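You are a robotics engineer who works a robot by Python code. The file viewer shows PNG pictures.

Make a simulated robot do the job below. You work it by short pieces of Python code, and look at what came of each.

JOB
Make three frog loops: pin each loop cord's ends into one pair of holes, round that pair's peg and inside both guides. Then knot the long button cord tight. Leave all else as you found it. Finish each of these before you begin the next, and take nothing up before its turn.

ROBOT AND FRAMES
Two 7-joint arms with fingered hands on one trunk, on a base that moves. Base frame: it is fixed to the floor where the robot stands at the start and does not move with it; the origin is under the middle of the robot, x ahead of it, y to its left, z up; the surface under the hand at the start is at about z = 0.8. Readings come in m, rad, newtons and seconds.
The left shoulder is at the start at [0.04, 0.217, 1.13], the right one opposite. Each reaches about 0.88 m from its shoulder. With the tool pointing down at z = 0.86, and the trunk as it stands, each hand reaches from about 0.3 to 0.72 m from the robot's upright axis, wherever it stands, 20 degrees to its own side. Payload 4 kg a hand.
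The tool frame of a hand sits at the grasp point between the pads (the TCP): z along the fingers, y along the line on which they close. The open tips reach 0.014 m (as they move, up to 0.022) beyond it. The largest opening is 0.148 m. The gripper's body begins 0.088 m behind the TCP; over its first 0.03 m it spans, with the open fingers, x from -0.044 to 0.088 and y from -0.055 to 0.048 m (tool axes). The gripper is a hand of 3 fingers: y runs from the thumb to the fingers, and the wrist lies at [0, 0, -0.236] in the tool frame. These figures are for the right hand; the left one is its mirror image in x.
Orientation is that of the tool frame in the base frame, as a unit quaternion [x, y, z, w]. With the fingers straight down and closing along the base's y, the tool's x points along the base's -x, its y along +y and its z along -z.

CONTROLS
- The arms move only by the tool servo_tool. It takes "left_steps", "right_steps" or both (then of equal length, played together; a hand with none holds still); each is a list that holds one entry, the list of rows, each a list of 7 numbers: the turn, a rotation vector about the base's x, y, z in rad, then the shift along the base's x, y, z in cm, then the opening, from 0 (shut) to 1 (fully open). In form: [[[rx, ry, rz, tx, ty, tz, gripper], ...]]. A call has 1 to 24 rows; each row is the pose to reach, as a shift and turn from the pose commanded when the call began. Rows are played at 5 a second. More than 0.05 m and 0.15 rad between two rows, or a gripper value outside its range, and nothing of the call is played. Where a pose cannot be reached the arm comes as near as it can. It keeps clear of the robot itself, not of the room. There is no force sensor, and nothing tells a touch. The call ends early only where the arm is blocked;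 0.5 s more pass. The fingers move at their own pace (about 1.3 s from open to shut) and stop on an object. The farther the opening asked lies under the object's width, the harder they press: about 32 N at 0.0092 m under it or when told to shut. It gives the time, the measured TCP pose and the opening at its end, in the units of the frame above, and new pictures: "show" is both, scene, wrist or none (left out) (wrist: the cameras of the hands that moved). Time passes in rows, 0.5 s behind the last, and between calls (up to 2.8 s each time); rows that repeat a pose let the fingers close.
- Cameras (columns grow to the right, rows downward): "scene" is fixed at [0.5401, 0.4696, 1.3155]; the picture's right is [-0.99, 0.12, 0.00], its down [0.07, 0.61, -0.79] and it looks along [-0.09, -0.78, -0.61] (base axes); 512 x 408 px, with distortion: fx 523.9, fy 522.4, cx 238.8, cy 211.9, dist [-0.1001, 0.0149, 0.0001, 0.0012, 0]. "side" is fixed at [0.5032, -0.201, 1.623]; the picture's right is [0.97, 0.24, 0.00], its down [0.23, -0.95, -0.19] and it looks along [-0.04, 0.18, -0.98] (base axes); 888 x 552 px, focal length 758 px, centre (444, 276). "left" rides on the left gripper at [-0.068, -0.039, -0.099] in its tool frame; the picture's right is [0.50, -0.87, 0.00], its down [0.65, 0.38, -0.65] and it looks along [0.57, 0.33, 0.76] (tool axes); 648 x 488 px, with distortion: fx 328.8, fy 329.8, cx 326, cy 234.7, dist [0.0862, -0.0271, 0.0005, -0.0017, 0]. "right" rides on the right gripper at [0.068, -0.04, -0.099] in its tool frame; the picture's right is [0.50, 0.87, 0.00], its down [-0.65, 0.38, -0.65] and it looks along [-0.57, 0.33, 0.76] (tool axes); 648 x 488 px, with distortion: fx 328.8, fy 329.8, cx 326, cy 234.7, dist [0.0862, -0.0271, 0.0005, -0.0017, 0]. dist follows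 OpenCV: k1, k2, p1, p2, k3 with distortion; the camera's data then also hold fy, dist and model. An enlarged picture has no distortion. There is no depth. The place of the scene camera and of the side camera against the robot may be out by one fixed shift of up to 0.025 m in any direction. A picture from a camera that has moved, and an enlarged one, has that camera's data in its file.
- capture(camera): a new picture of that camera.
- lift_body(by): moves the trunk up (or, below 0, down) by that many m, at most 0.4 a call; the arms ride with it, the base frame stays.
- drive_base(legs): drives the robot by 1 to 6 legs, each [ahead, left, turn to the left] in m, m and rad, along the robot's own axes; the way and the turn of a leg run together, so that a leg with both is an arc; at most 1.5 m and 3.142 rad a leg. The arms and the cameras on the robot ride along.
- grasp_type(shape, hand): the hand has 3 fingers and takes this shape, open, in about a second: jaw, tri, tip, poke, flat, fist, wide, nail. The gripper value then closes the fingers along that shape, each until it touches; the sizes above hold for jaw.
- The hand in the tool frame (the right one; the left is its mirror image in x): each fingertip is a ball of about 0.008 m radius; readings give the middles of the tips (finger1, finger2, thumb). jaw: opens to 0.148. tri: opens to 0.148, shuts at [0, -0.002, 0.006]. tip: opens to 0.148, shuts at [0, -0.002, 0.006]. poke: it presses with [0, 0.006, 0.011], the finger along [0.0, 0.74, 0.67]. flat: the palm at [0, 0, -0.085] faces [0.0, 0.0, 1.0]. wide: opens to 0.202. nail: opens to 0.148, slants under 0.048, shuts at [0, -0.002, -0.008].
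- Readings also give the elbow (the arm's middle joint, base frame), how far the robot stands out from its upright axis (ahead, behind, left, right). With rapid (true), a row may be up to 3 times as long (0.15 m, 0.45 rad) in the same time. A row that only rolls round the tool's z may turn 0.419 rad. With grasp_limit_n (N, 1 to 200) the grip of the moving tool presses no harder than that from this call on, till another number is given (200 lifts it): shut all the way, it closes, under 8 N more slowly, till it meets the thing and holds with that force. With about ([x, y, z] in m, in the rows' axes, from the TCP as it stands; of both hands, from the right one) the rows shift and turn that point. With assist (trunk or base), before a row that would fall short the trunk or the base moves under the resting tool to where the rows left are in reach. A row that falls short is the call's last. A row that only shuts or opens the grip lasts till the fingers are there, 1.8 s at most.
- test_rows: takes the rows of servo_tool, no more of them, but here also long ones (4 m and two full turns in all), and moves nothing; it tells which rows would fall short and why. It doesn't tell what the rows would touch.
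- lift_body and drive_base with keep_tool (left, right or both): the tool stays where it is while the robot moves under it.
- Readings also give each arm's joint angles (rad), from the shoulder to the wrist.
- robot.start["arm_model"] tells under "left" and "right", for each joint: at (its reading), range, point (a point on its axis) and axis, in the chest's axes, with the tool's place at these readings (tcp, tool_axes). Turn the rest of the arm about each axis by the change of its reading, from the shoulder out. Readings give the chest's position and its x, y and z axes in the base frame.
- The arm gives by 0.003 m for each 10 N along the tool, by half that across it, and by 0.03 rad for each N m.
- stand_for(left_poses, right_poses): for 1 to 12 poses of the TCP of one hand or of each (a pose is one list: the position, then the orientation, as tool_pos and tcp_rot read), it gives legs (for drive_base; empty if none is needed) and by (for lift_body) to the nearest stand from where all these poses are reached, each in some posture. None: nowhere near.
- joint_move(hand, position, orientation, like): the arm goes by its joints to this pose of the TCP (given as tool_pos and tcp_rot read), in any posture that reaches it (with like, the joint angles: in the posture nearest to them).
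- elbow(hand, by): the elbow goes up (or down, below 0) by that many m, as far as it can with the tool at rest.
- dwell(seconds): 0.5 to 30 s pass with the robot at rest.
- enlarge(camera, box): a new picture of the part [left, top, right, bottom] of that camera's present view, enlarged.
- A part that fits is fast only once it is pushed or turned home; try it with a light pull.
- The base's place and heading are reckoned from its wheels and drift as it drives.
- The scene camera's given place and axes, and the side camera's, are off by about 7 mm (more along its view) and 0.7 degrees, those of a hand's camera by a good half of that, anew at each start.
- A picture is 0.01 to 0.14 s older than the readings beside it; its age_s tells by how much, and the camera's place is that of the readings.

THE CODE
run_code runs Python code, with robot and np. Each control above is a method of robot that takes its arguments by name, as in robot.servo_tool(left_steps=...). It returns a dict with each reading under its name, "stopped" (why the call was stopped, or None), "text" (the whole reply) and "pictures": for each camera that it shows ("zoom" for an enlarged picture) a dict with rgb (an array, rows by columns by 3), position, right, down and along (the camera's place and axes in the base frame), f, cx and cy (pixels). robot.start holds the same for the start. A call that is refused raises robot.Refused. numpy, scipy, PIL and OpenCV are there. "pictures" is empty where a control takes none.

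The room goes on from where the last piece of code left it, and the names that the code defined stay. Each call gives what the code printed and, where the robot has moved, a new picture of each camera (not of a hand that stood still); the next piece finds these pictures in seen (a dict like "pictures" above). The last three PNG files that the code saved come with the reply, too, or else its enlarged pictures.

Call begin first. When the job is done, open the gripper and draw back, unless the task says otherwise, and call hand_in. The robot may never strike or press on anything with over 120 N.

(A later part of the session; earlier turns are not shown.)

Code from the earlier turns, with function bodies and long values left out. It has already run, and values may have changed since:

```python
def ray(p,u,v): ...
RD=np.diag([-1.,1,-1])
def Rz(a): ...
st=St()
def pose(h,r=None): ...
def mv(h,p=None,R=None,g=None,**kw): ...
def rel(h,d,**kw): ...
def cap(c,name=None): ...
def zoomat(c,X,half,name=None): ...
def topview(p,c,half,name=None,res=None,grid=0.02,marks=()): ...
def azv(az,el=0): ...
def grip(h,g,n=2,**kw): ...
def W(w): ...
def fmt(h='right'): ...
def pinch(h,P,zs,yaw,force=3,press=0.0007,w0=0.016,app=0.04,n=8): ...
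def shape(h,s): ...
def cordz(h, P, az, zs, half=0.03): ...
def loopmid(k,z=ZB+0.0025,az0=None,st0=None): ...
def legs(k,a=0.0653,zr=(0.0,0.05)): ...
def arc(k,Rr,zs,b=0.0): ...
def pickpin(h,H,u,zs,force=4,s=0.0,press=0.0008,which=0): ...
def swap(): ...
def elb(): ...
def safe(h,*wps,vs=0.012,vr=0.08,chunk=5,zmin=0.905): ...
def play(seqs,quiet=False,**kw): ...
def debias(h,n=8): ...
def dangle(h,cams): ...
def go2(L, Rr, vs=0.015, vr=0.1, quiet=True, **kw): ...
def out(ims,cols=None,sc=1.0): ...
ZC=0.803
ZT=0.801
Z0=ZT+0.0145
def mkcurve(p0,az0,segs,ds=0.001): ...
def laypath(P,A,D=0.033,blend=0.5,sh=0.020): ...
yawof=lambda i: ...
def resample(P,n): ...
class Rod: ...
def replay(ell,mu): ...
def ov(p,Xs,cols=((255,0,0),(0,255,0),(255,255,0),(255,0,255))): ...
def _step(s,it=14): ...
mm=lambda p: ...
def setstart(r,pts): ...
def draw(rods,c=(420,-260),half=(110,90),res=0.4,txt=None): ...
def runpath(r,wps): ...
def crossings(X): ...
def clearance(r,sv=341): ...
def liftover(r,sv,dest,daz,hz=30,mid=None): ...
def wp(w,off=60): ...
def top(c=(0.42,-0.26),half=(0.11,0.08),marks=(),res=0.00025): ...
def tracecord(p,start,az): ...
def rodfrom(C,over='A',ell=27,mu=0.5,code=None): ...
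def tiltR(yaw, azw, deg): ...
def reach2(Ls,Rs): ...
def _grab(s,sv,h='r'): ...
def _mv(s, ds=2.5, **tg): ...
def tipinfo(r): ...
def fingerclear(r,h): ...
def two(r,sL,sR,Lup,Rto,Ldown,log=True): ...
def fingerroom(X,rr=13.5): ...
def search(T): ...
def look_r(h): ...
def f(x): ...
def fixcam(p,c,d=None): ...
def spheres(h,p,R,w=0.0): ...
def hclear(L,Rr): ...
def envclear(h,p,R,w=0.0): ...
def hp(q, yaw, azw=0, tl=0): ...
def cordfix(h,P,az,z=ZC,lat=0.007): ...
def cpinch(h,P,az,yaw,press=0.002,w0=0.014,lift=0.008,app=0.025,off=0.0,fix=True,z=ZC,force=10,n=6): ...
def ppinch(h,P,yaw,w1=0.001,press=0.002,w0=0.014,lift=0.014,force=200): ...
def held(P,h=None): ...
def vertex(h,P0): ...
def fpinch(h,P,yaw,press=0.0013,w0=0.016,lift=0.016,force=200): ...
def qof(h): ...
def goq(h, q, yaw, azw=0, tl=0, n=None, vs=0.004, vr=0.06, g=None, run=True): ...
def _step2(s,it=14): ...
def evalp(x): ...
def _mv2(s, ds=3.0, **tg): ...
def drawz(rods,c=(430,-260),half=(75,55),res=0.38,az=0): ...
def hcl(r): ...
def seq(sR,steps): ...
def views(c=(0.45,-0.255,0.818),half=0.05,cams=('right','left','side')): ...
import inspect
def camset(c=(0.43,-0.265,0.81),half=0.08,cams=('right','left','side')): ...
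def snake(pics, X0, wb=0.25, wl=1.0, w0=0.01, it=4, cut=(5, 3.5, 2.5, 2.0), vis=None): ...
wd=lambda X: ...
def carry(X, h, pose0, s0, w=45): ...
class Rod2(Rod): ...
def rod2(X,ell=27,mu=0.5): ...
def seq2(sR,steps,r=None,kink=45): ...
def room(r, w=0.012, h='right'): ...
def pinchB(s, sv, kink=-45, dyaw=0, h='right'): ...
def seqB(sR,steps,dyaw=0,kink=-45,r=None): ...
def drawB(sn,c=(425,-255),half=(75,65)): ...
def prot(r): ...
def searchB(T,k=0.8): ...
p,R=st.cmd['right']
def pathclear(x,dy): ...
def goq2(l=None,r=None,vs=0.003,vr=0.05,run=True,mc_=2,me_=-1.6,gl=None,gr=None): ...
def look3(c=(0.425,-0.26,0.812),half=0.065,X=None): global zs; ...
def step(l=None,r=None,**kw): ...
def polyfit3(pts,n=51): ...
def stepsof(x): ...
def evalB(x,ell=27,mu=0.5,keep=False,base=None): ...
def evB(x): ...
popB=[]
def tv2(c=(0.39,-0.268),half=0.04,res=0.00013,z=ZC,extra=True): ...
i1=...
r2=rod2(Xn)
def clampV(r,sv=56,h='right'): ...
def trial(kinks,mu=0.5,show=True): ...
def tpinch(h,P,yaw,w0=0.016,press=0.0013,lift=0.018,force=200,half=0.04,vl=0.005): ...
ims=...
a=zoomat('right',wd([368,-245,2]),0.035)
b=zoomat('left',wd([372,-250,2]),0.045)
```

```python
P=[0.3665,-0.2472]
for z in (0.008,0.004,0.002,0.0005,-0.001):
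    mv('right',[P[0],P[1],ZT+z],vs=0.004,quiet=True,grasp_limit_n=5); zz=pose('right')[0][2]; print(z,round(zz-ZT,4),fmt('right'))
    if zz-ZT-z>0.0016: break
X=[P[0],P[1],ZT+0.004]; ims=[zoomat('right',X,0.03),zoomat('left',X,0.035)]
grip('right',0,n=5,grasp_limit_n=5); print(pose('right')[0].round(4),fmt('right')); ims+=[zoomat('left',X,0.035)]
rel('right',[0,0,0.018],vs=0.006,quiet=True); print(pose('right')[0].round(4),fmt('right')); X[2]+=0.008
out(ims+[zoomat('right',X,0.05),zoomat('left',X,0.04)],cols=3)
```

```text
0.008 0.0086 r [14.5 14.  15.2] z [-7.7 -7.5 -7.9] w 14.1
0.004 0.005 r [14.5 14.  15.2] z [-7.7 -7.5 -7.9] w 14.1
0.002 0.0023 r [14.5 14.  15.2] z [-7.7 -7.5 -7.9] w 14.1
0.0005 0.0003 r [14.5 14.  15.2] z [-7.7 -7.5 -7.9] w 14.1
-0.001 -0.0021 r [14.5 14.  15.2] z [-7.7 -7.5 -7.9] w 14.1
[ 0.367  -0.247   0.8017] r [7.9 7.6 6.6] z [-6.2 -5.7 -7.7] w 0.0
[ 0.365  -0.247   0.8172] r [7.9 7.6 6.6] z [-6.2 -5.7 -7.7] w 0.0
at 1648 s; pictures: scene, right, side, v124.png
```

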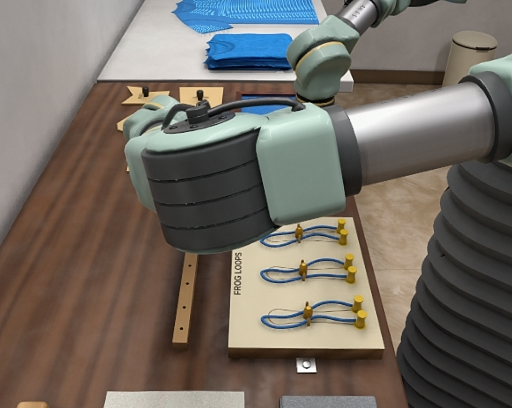

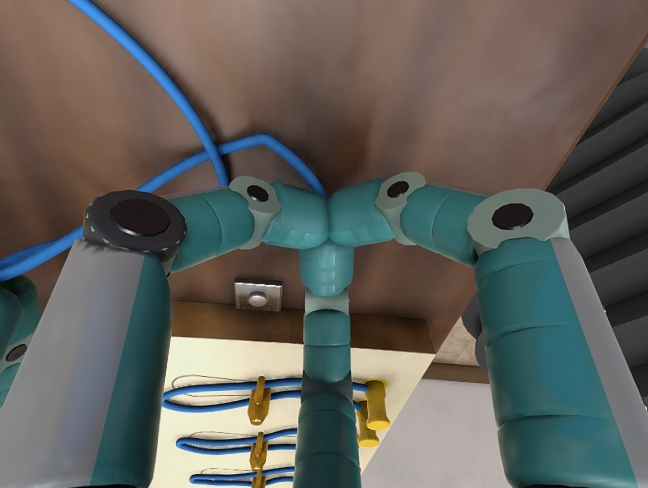

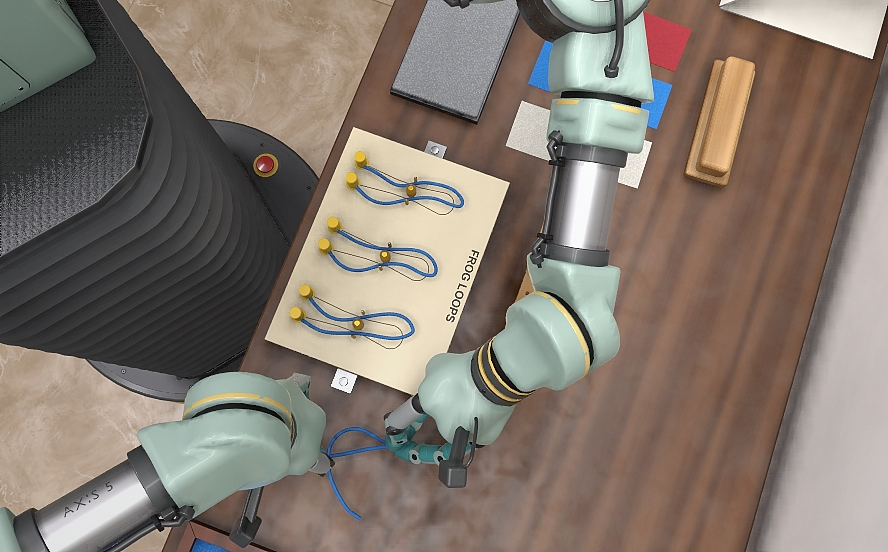

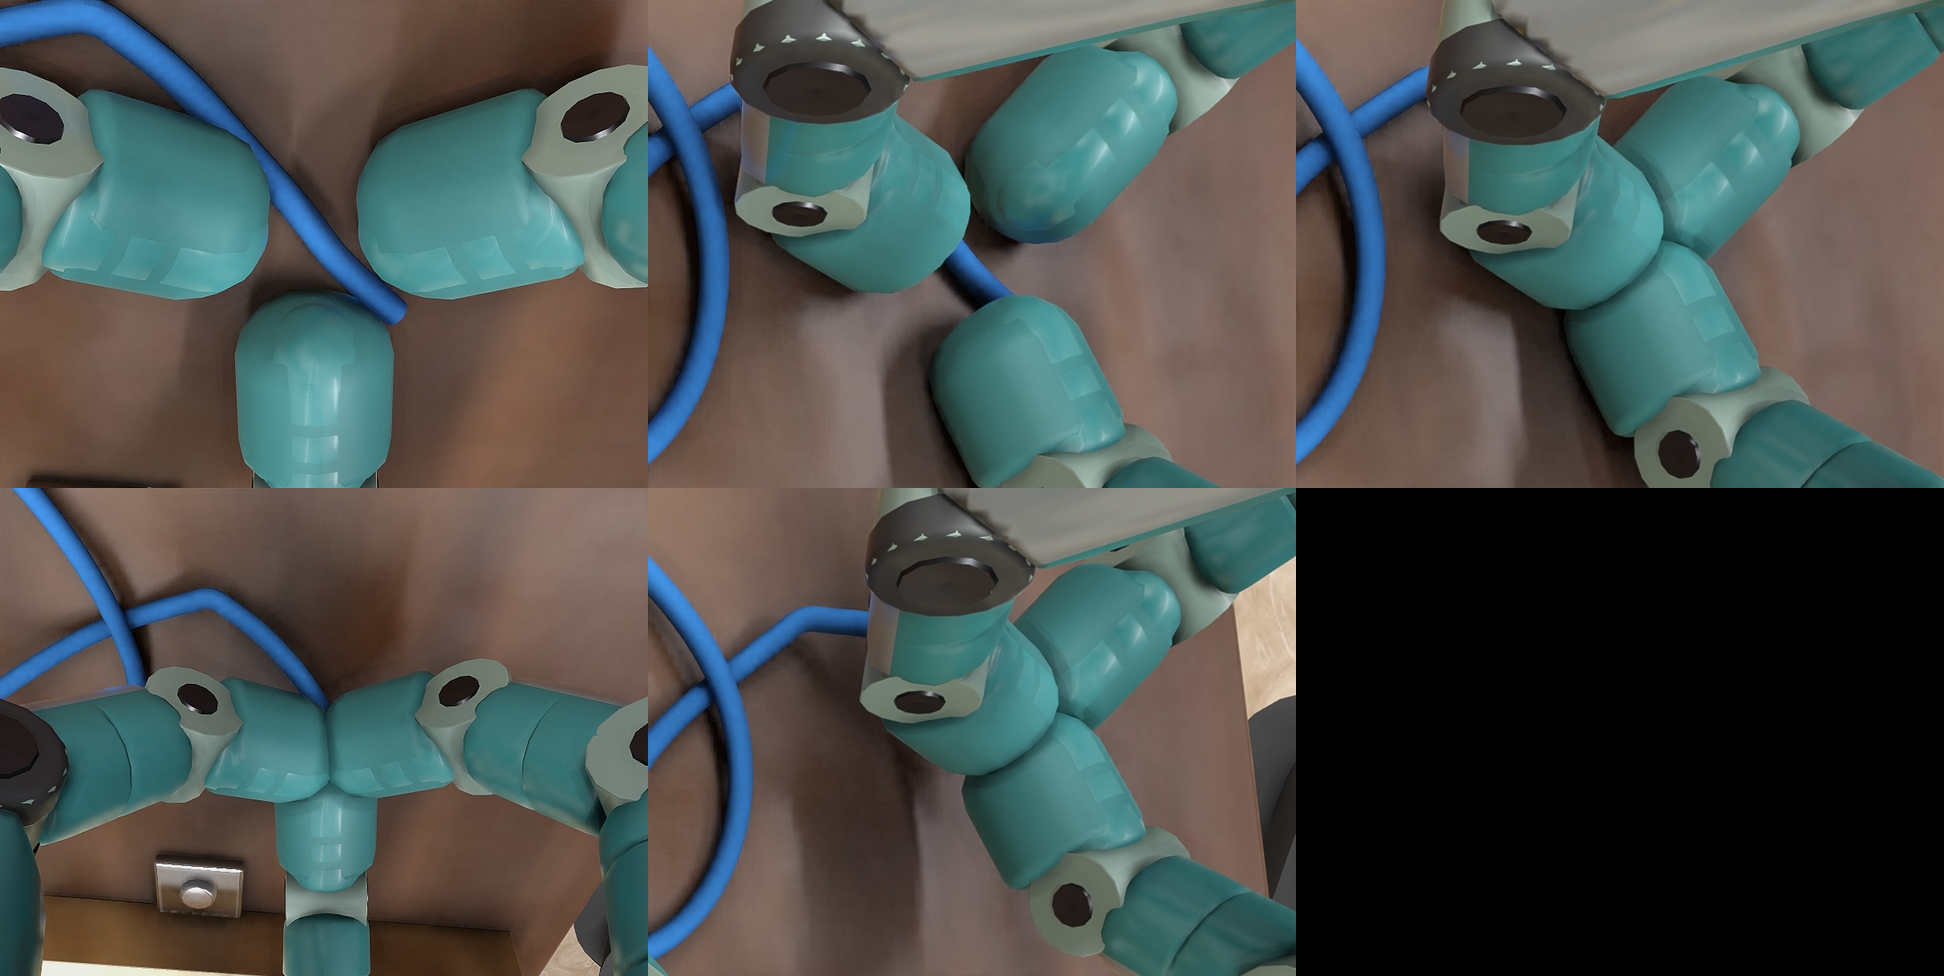

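```python
robot.dwell(seconds=6)
rel('right',[0.003,-0.004,0.008],vs=0.003,quiet=True); print(pose('right')[0].round(4),fmt('right'))
X=[0.375,-0.258,ZT+0.012]; out([zoomat('right',X,0.05),zoomat('left',X,0.05)],cols=3)
```

```text
[ 0.3703 -0.2507  0.826 ] r [7.9 7.6 6.6] z [-6.2 -5.7 -7.7] w 0.0
at 1658 s; pictures: scene, right, side, v125.png
```

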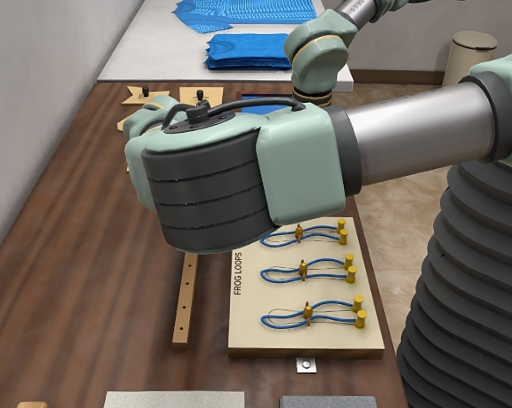

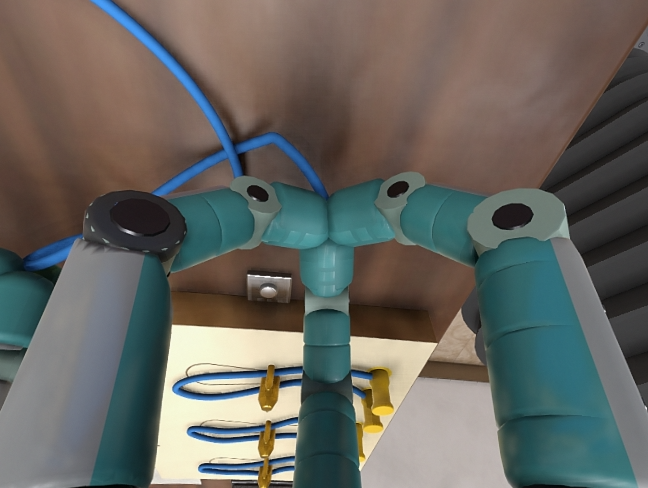

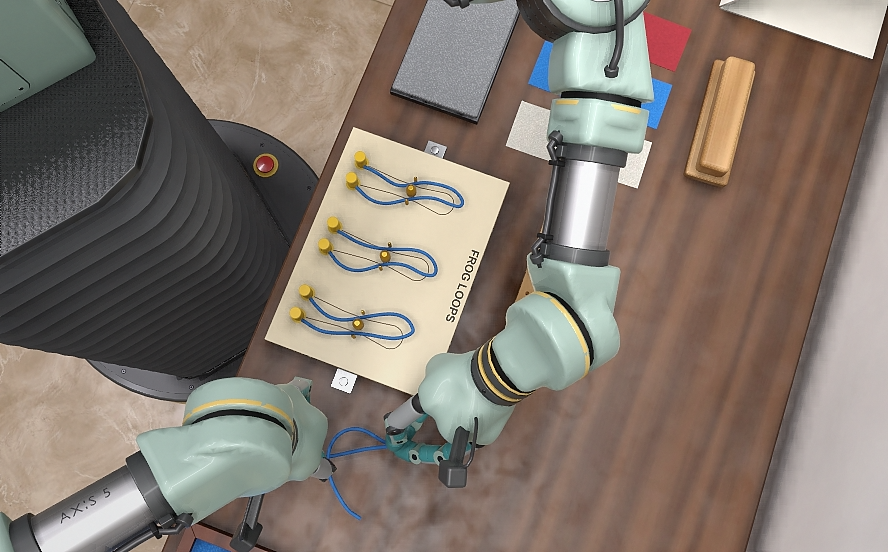

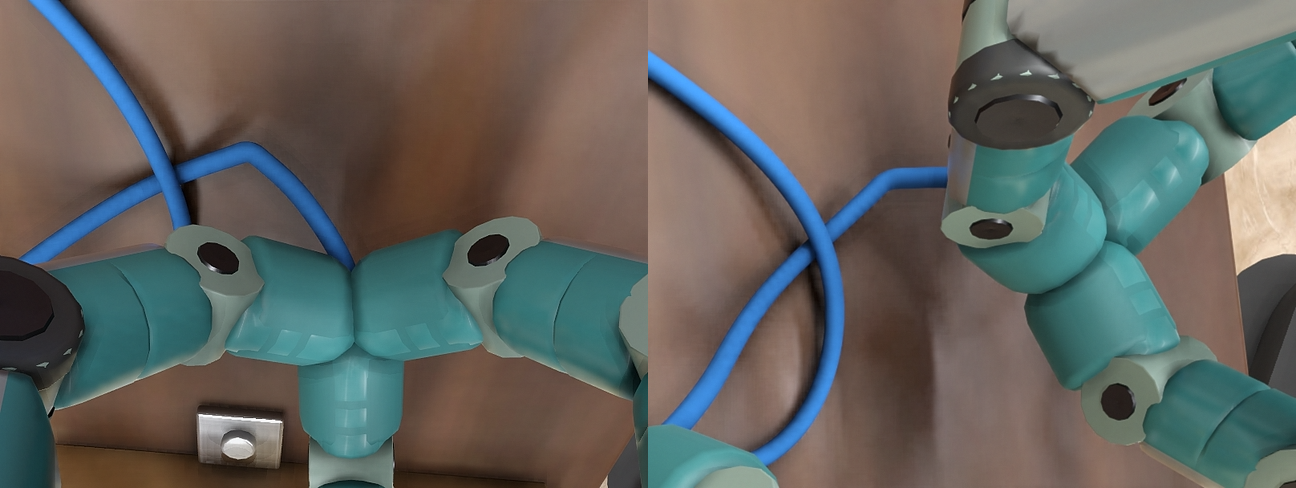

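```python
def toolpt(p,h,u,v,az,off):
    o,d=ray(p,u,v); P0,R=pose(h); o=(o-P0)@R; d=d@R; n=azv(az-90); t=(off-o@n)/(d@n); X=o+t*d; return (X@azv(az)*1000).round(1),(X[2]*1000).round(1)
pR=cap('right')
for off in (0.008,0.010): print('nail',off,toolpt(pR,'right',398,188,30,off),toolpt(pR,'right',513,217,30,off+0.002))
print('jaw',toolpt(pR,'right',374,193,30,0.009),toolpt(pR,'right',451,237,30,0.011))
a=zoomat('right',pose('right')[0],0.03); b=zoomat('scene',pose('right')[0],0.06)
out([a,pR],cols=2)
```

```text
nail 0.008 (np.float64(30.2), np.float64(-13.0)) (np.float64(50.3), np.float64(-42.9))
nail 0.01 (np.float64(30.4), np.float64(-16.0)) (np.float64(49.9), np.float64(-44.9))
jaw (np.float64(23.0), np.float64(-11.5)) (np.float64(38.1), np.float64(-43.0))
at 1660 s; pictures: v126.png
```

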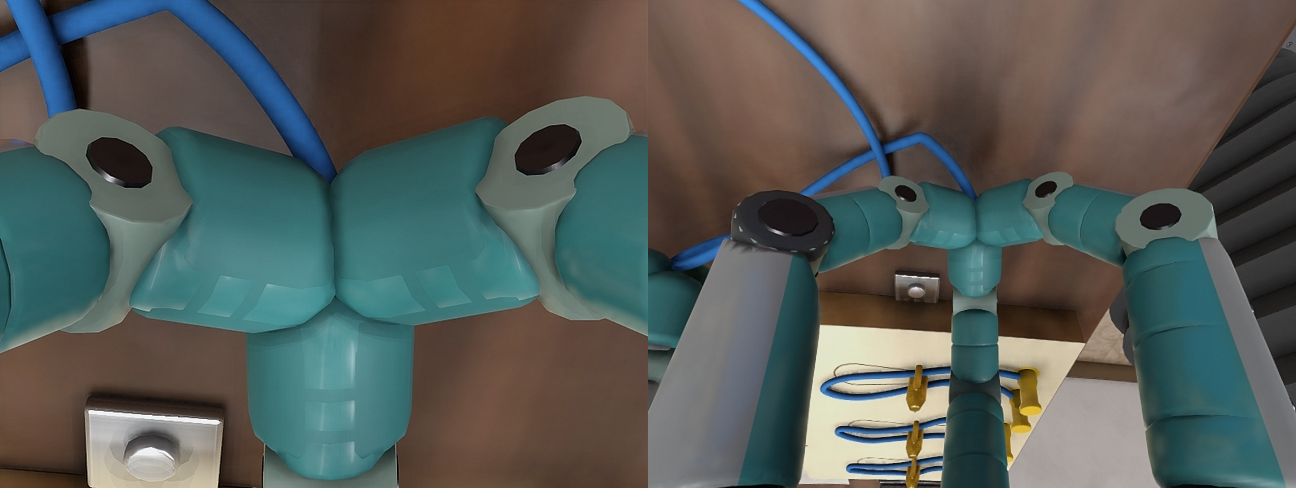

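```python
MODE={'left':'jaw','right':'nail'}; QZ={'jaw':0.0125,'nail':-0.0015}
FS={'jaw':[(5,6,9),(14,-1,10),(23,-9,11),(32,-23,11.5),(41,-38,13),(39,-58,13),(37,-78,13),(35,-98,14)],
    'nail':[(7,-7.5,8.5),(18,-11,10),(30,-14.5,10.5),(40,-29,11.5),(50,-44,13),(46,-62,13),(41,-80,13),(36,-98,14)]}
def spheres(h,p,R,w=0.0):
    S=[]; ex_=(w/2+(0.003 if MODE[h]=='jaw' else 0.001))*1000 if w>0 else 0
    for a_ in (-90,30,150):
        for (r_,z_,rad),k in zip(FS[MODE[h]],[1,.95,.9,.75,.6,.45,.25,.1]): S.append([*(azv(a_)[:2]*(r_+k*ex_)),z_,rad])
    s_=1 if h=='right' else -1
    S+=[[0,0,-122,47],[0,0,-150,45],[0,0,-190,42],[0,0,-236,65],[72*s_,-42,-108,22],[52*s_,-30,-135,12]]
    S=np.array(S)/1000; return np.array(p)+S[:,:3]@R.T,S[:,3]
def hq(h,q,yaw,azw=0,tl=0):
    R=tiltR(yaw,azw,tl); return wd(q)-R[:,2]*QZ[MODE[h]],R
def qof(h):
    p,R=st.cmd[h]; return (p+R[:,2]*QZ[MODE[h]]-[0,0,ZT])*1000
exec(inspect.getsource(goq2).replace('*0.0125','*QZ[MODE[h]]'))
import textwrap
exec(textwrap.dedent(inspect.getsource(Rod2.go)).replace('def go(','def _go3(').replace('*0.0125','*QZ[MODE[h]]').replace('hp(*t)','hq(h,*t)')); Rod2.go=_go3
src_=textwrap.dedent(inspect.getsource(Rod2.step)).replace('def step(','def _step5(').replace('th-0.62,th+0.62','th-s.thy,th+s.thy'); exec(src_); Rod2.step=_step5; Rod2.thy=0.62
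def gripV(r,sv,yaw,fold=60,h='right'):
    a=r.at(sv-10)-r.at(sv); b=r.at(sv+10)-r.at(sv); az=np.degrees(np.arctan2(*(a/np.linalg.norm(a)+b/np.linalg.norm(b))[1::-1])); q=r.at(sv); q[2]=2; P=hq(h,q,yaw if yaw is not None else az+210)
    r.attach(h,P,[sv]); pm=(P[0]-[0,0,ZT])*1000; q[2]=3
    r.att[h]=[(r.wrow(sv-k*7),(q+abs(k)*7*azv(az+k*(90-fold/2))-pm)@P[1],kk) for k,kk in ((-1,200),(0,800),(1,200))]; r.settle(4); return q,az+210
r3=r2.copy(); print(gripV(r3,56,None))
def stepsof(x):
    return [dict(r=((x[0],x[1],x[2]),x[3],200,14),l=((x[4],x[5],x[6]),x[7],45,44)),
     dict(r=((x[8],x[9],x[10]),x[11],195,22)),
     dict(r=((x[12],x[13],x[25]),x[14],190,18)),
     dict(r=((x[15],x[16],x[26]),x[17],185,16),l=((x[18],x[19],x[20]),x[21],40,44)),
     dict(l=((x[22],x[23],18),x[24],30,38))]
def evalB(x,ell=27,mu=0.5,keep=False,base=None,thy=0.62):
    r=(base or r3).copy(); r.K*=(ell/r.ell)**3; r.K3*=(ell/r.ell)**3; r.ell=ell; r.mu=mu; r.thy=thy; hc=99; ev=99; sn=[]
    for s_ in stepsof(x):
        r.go(4,**s_); hc=min(hc,r.minc); ev=min(ev,envclear('left',*r.hand['left'])[0],envclear('right',*r.hand['right'])[0]+0.5); sn.append(r.X.copy())
    p0=prot(r)
    if keep: r_=r.copy(); r_.let('right'); print('right lets go',prot(r_))
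    r.let('left'); sn.append(r.X.copy()); ok,p,cl=prot(r)
    sc=(cl+0.3*p if ok else -10+0.3*p0[1])+min(hc-6,0)*0.7+min(ev-2,0)*0.7
    return (sc,(ok,p,cl,p0[1],float(hc),float(ev)))+((sn+[r_.X],r) if keep else ())
def evB(x):
    a=evalB(x,24,0.7,thy=0.35)
    if popB and a[0]<popB[0][0]-8: return a[0],(a[1],)
    b=evalB(x,30,0.4); return min(a[0],b[0])*0.7+max(a[0],b[0])*0.3,(a[1],b[1])
x=np.array([396,-262,24,235, 476,-238,40,-70, 408,-262,34,180, 412,-264,140, 426,-264,105, 462,-248,46,-58, 474,-224,-28,14,10.])
sigB=np.array([4,4,3,8, 4,4,3,7, 4,4,3,8, 4,4,8, 4,4,10, 4,4,3,8, 4,4,10.,2,1.5]); popB=[]; popB.append((*evB(x),x)); print(popB)
searchB(240,0.8)
res_=evalB(popB[0][2],keep=True,thy=0.45); out(drawB([r3.X]+res_[2],(435,-275),(75,70)),cols=4)
```

```text
(array([ 393.2654, -279.0854,    3.    ]), np.float64(277.16050620315804))
[(np.float64(-18.019999999999996), ((False, 0, 9.9, 0, -17.5, 2.4), (True, 22, 11.5, 26, -17.5, 2.4)), array([ 396., -262.,   24.,  235.,  476., -238.,   40.,  -70.,  408.,
       -262.,   34.,  180.,  412., -264.,  140.,  426., -264.,  105.,
        462., -248.,   46.,  -58.,  474., -224.,  -28.,   14.,   10.]))]
45
-2.4 ((False, 0, 2.1, 0, 6.8, 1.5), (True, 18, 11.1, 20, 6.8, 1.5)) [396, -261, 26, 231, 482, -239, 33, -59, 413, -261, 27, 163, 410, -267, 132, 427, -265, 140, 476, -244, 40, -50, 466, -230, -10, 16, 7]
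-2.4 ((False, 0, 9.0, 0, 7.3, 1.5), (True, 18, 11.0, 20, 7.3, 1.5)) [396, -262, 20, 233, 478, -239, 34, -52, 419, -255, 29, 159, 409, -269, 135, 427, -261, 139, 474, -244, 39, -56, 468, -226, -15, 16, 7]
-2.7 ((False, 0, 12.5, 0, 6.5, 1.8), (True, 16, 10.0, 20, 6.5, 1.8)) [396, -265, 29, 232, 479, -240, 37, -56, 415, -255, 25, 163, 414, -267, 134, 423, -261, 133, 470, -251, 42, -54, 470, -232, -31, 16, 7]
-3.2 ((False, 0, 11.9, 0, 7.9, 2.5), (True, 14, 8.4, 18, 7.9, 2.5)) [397, -260, 21, 235, 480, -236, 39, -54, 418, -254, 28, 169, 410, -268, 127, 423, -265, 141, 472, -246, 40, -58, 464, -230, -20, 16, 8]
right lets go (True, 18, 12.6)
at 1660 s; pictures: v127.png
```

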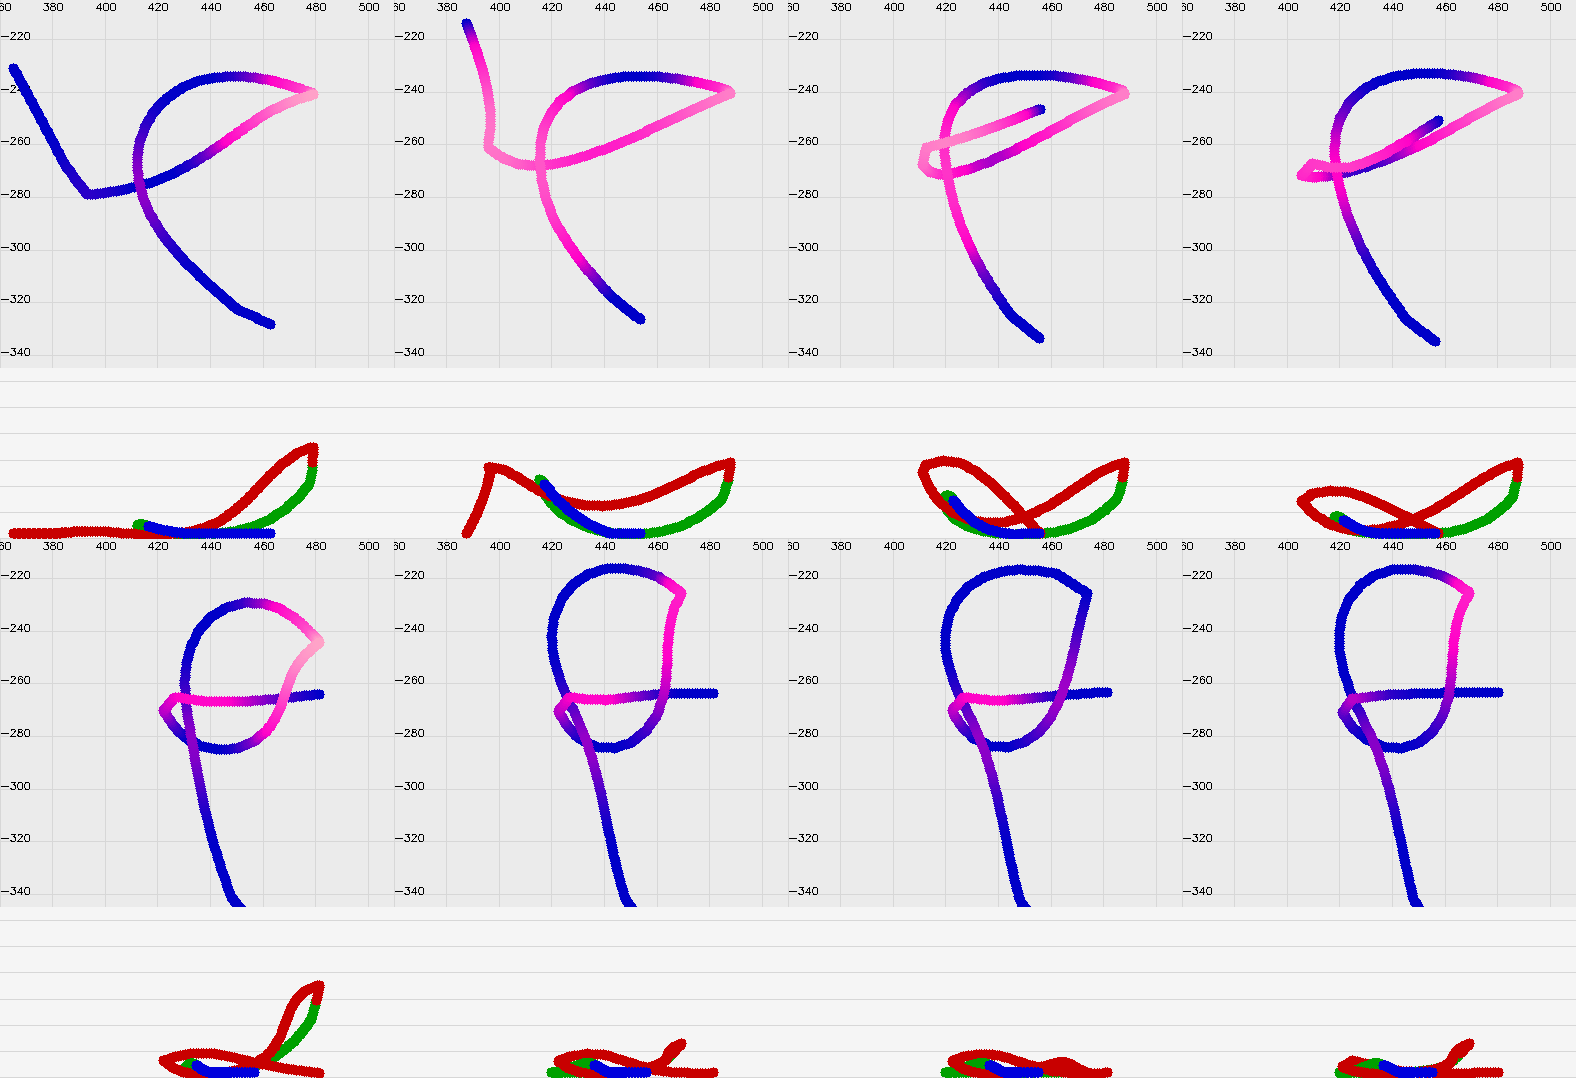

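```python
print(qof('right'))
goq2(r=((374,-257,52),59,0,0),vs=0.003)
look3((0.41,-0.268,0.815),0.06)
```

```text
[ 369.5 -251.2   26.5]
n 9 hand clear 47.0 (2, 4) env {'right': 26.8} every row is in reach
{'right': [-0.2, 0.4, 1.2]}
scale 0.893
at 1666 s; pictures: scene, right, side, v128.png
```

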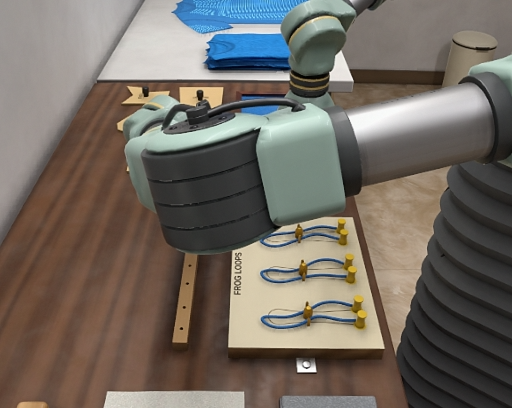

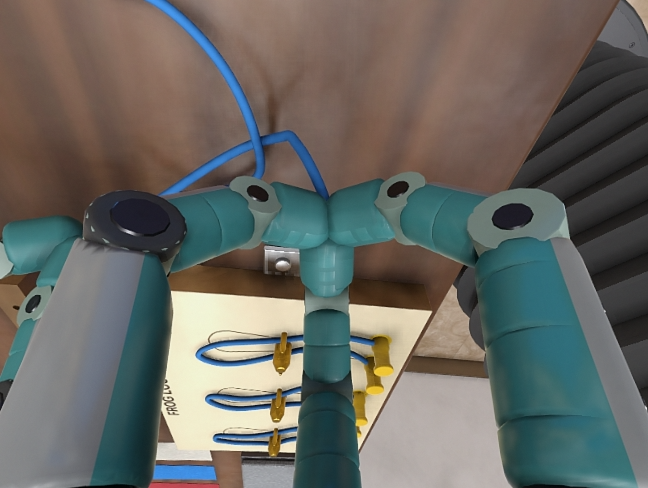

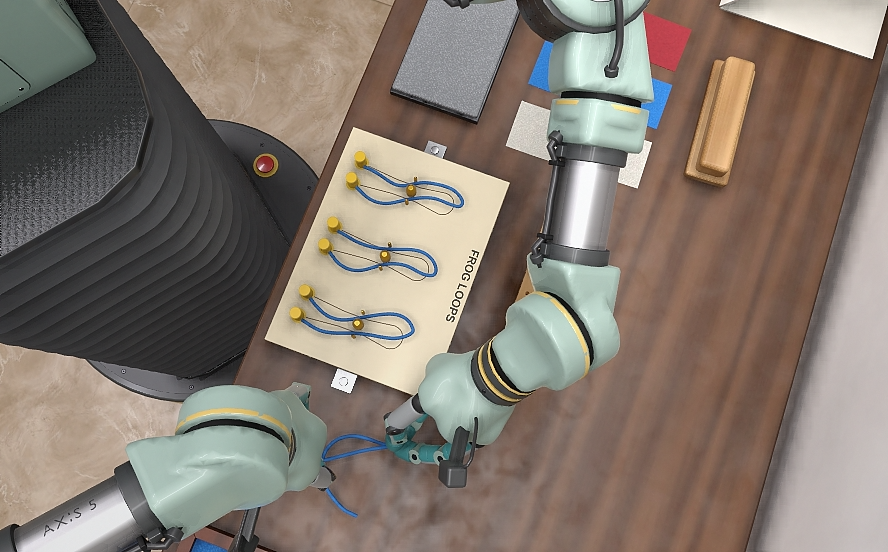

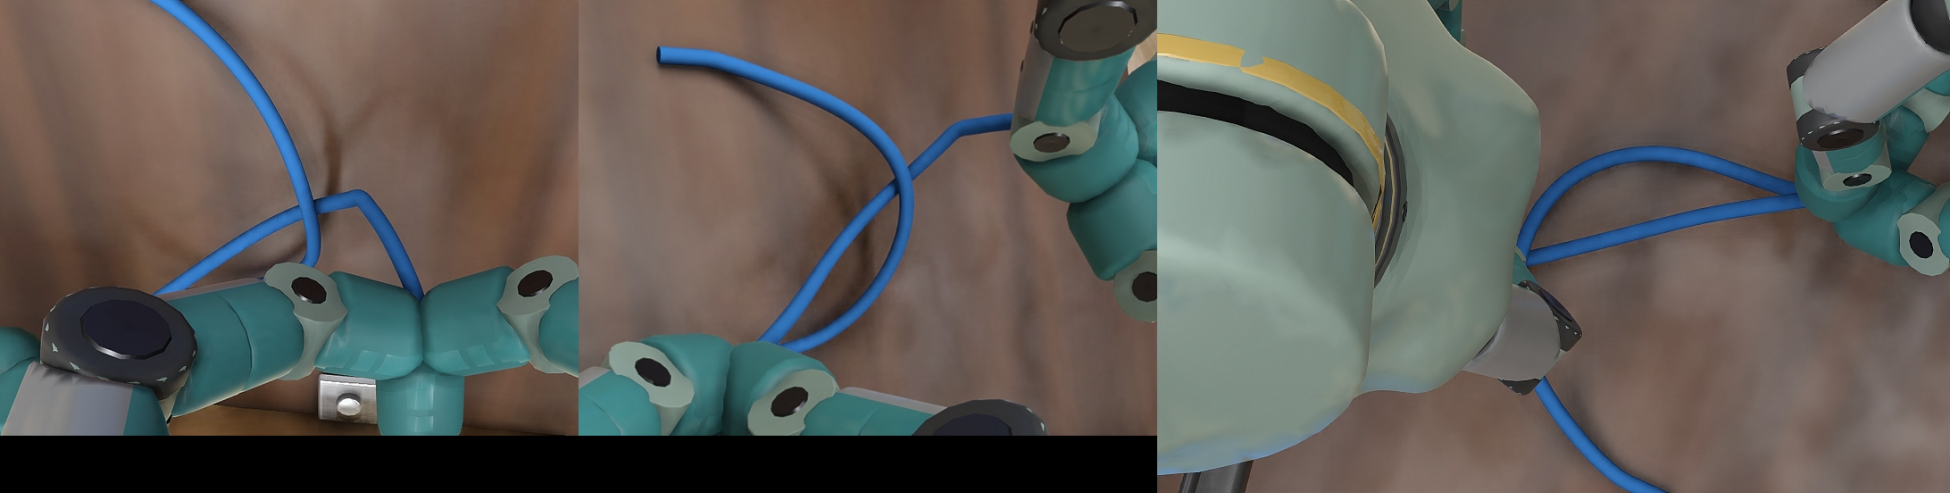

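```python
goq2(l=((470,-242,17),-72,45,40),r=((384,-262,62),59,0,0),vs=0.003)
i1=camset((0.41,-0.268,0.82),0.06,('right','left'))
p,R=st.cmd['right']; play({'right':[(p+np.array(d)/1000,R,0) for d in [(0,0,-6),(0,0,3),(0,0,-6),(0,0,3),(0,0,-6),(0,0,3),(0,0,0)]]},quiet=True)
out(i1+camset((0.41,-0.268,0.82),0.06,('right','left')),cols=2)
```

```text
n 8 hand clear 46.8 (4, 3) env {'left': -6.6, 'right': 50.8} every row is in reach
Traceback (most recent call last):
  File "code230", line 1, in <module>
    goq2(l=((470,-242,17),-72,45,40),r=((384,-262,62),59,0,0),vs=0.003)
    ~~~~^^^^^^^^^^^^^^^^^^^^^^^^^^^^^^^^^^^^^^^^^^^^^^^^^^^^^^^^^^^^^^^
AssertionError
at 1668 s; pictures: scene, side
```

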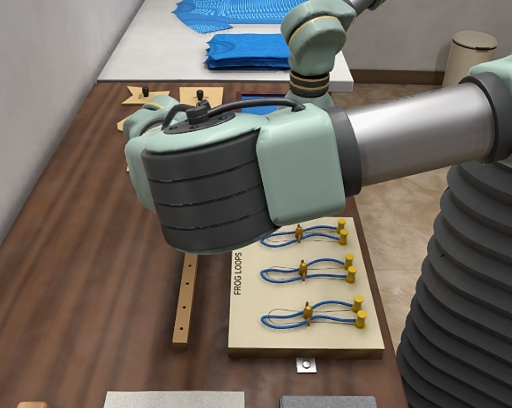

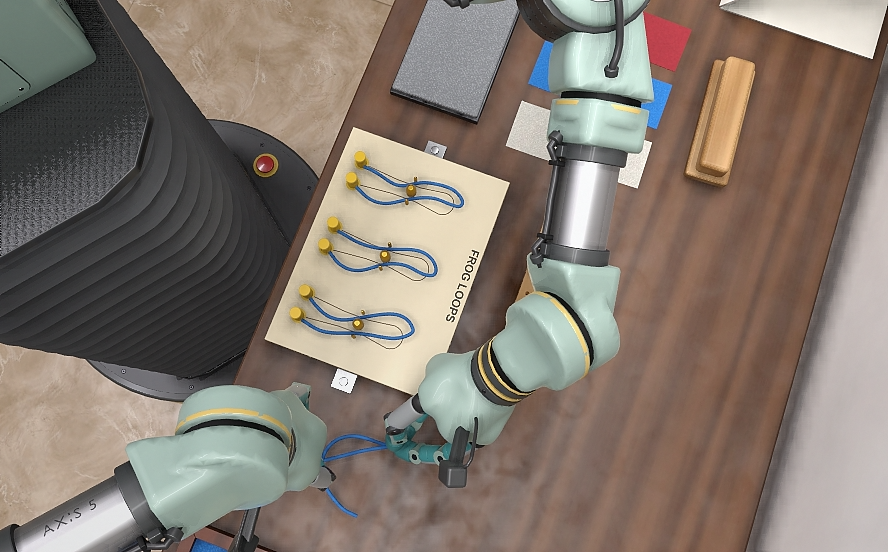

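```python
goq2(l=((470,-256,17),-72,45,38),r=((384,-270,62),59,0,0),vs=0.003)
i1=camset((0.41,-0.275,0.82),0.06,('right','left'))
p,R=st.cmd['right']; play({'right':[(p+np.array(d)/1000,R,0) for d in [(0,0,-6),(0,0,3),(0,0,-6),(0,0,3),(0,0,-6),(0,0,3),(0,0,0)]]},quiet=True)
out(i1+camset((0.41,-0.275,0.82),0.06,('right','left')),cols=2)
```

```text
n 10 hand clear 40.0 (4, 3) env {'left': 0.6, 'right': 50.5} every row is in reach
{'left': [1.4, 0.2, -0.3], 'right': [-0.8, 1.0, 0.6]}
at 1676 s; pictures: scene, right, left, side, v129.png
```

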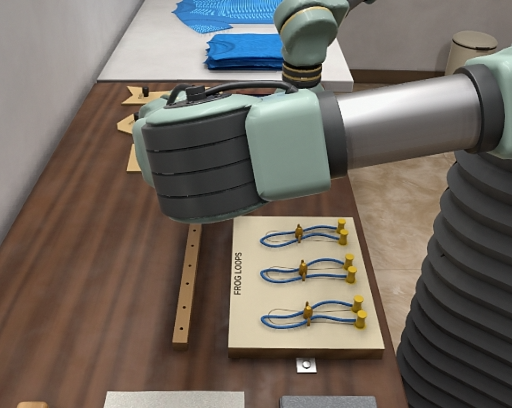

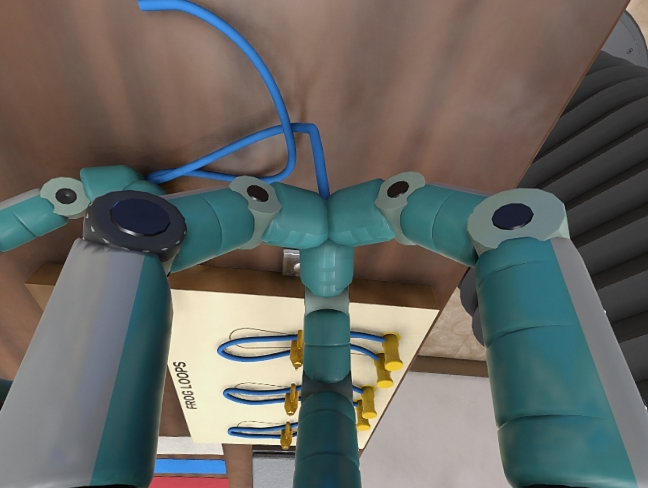

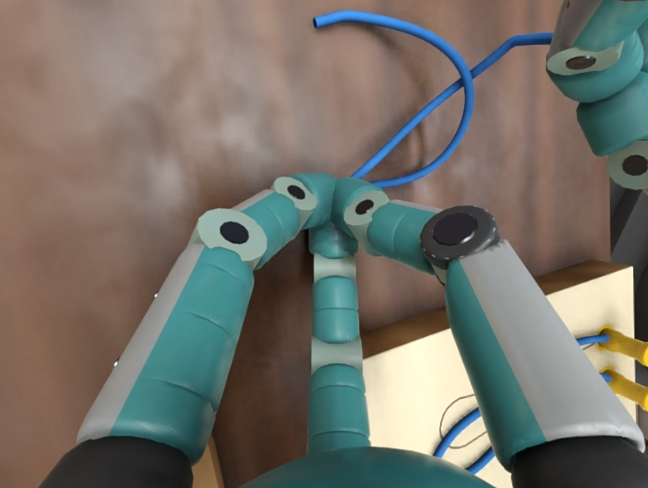

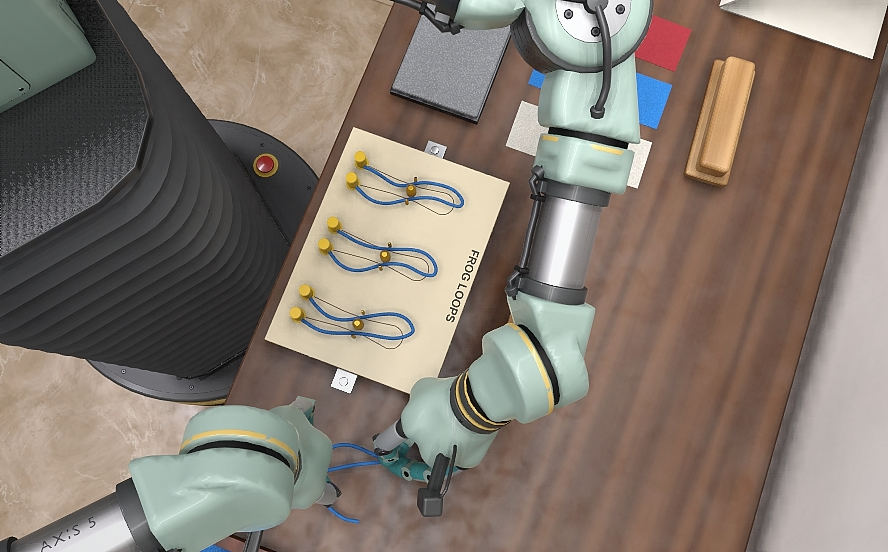

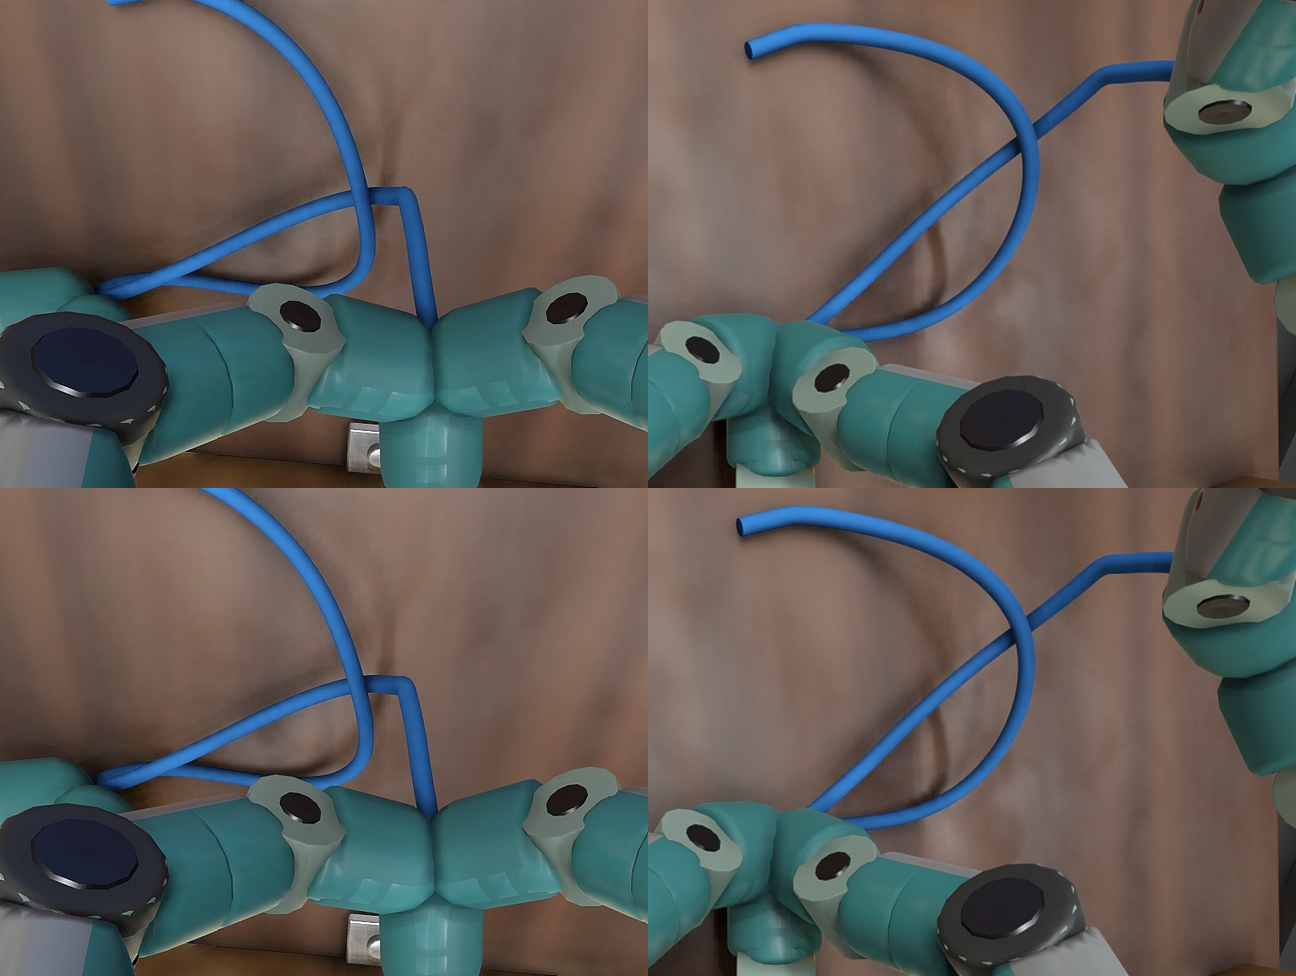

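```python
goq2(l=((474,-252,26),-72,45,42),r=((366,-256,30),62,0,0),vs=0.003)
goq2(r=((356,-246,2.5),66,0,0),vs=0.003,me_=-3)
grip('right',W(0.014),n=4)
goq2(r=((352,-250,40),66,0,0),vs=0.005,me_=-3)
goq2(r=((340,-280,60),66,0,0),vs=0.008)
zs=camset((0.415,-0.268,0.81),0.08)
out([topview(zs[2],(0.415,-0.27,ZC),0.08,grid=0.02,res=0.00025),zs[0]['rgb'],zs[1]['rgb']],cols=3)
```

```text
n 14 hand clear 39.9 (4, 4) env {'left': 1.0, 'right': 27.5} every row is in reach
{'left': [-0.1, -0.0, 0.0], 'right': [-0.6, 0.7, -0.3]}
n 11 hand clear 42.2 (2, 4) env {'right': 0.0} every row is in reach
{'right': [0.5, 0.7, 0.0]}
n 8 hand clear 41.2 (2, 4) env {'right': 4.7} every row is in reach
{'right': [-1.2, 0.5, 0.4]}
n 5 hand clear 53.2 (3, 4) env {'right': 41.5} every row is in reach
{'right': [-0.3, 0.8, 0.7]}
at 1691 s; pictures: scene, right, left, side, v130.png
```

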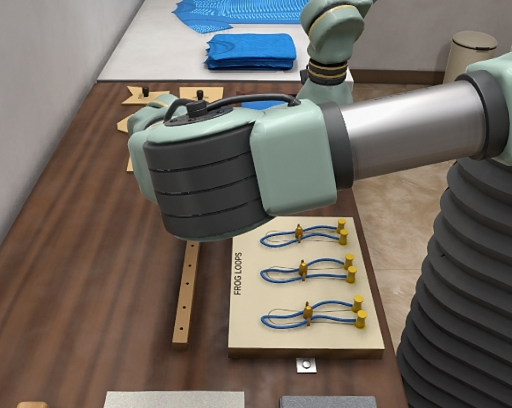

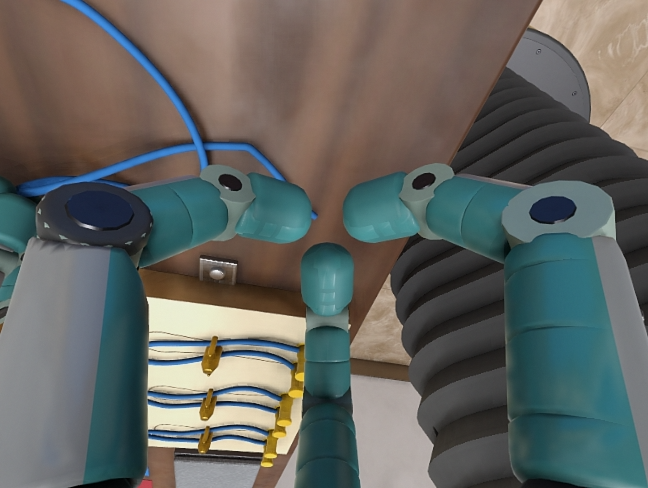

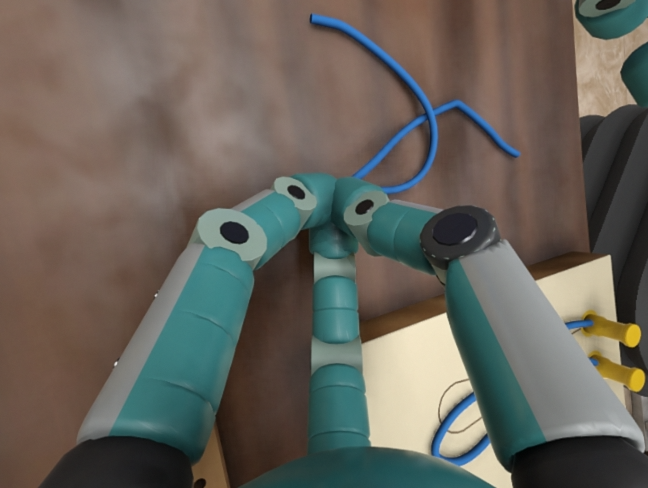

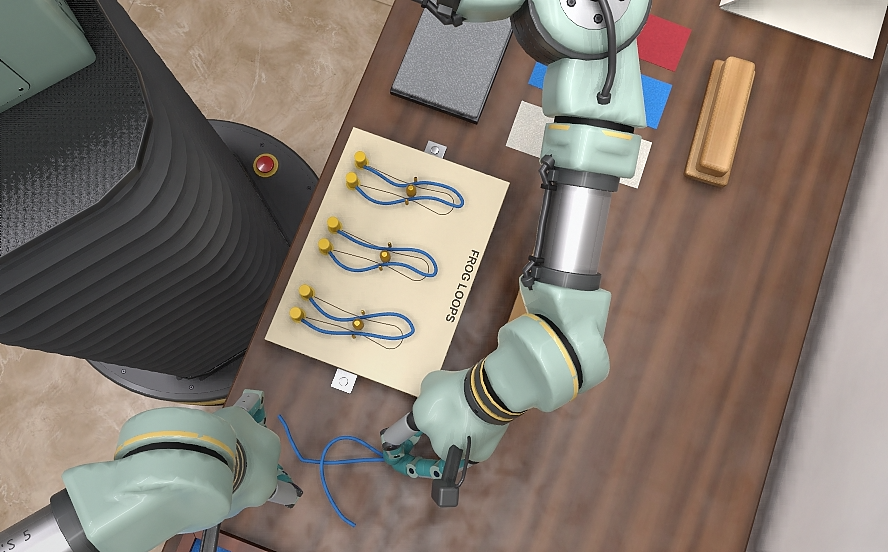

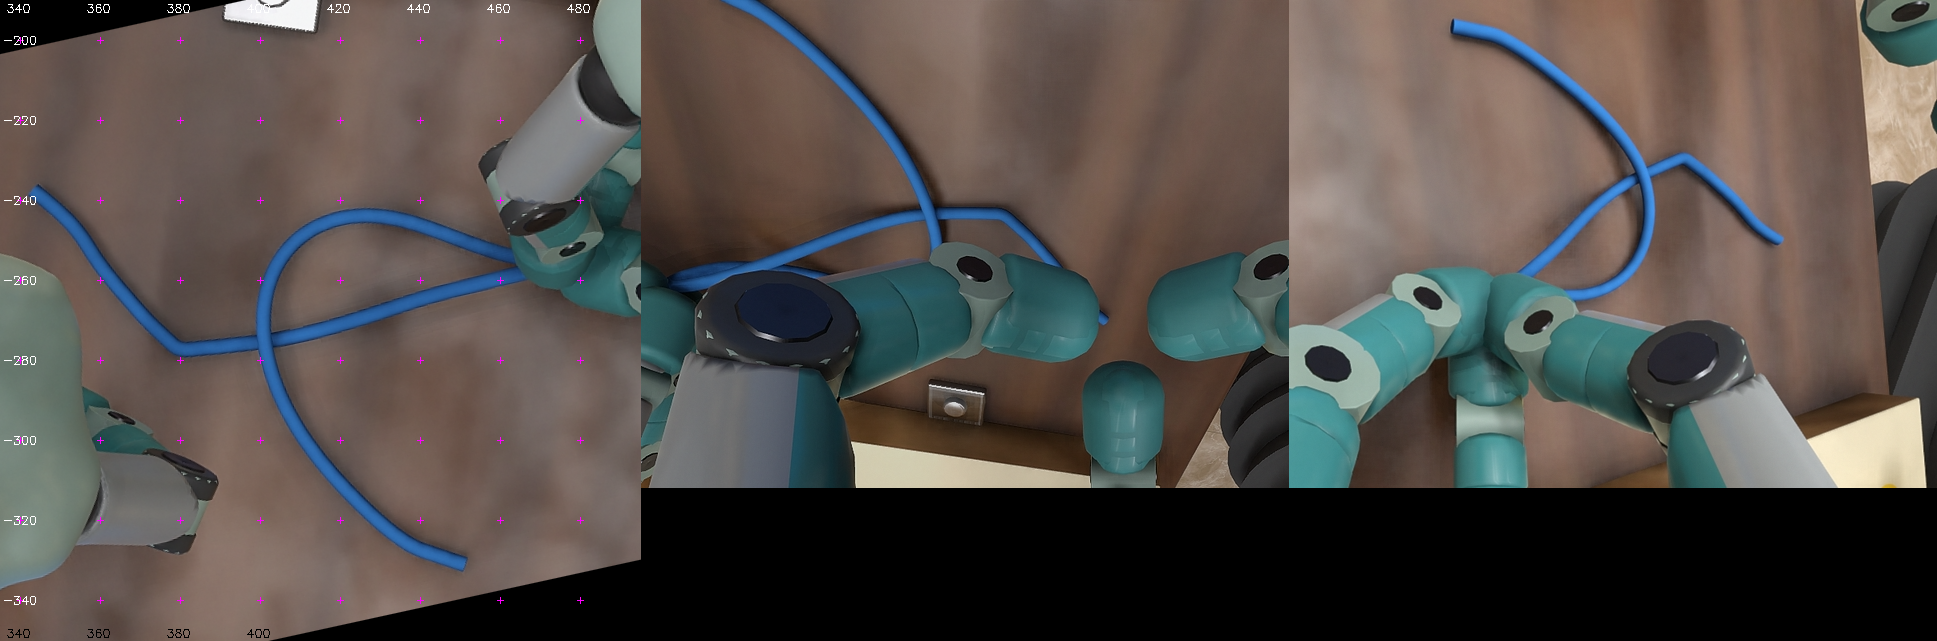

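```python
goq2(r=((340,-280,60),170,0,0),vs=0.008,vr=0.13)
goq2(r=((345,-280,60),275,0,0),vs=0.008,vr=0.13)
goq2(r=((378,-277,22),276,0,0),vs=0.008)
a,b=tv2((0.383,-0.268),0.035,0.00012)
```

```text
n 14 hand clear 54.2 (4, 4) env {'right': 57.5} every row is in reach
{'right': [0.2, 0.0, -0.4]}
n 15 hand clear 51.5 (4, 12) env {'right': 57.5} every row is in reach
{'right': [-0.7, -0.7, 0.3]}
n 7 hand clear 41.6 (4, 13) env {'right': 19.5} every row is in reach
{'right': [-0.9, 0.5, 1.6]}
at 1703 s; pictures: scene, right, side, v131.png
```

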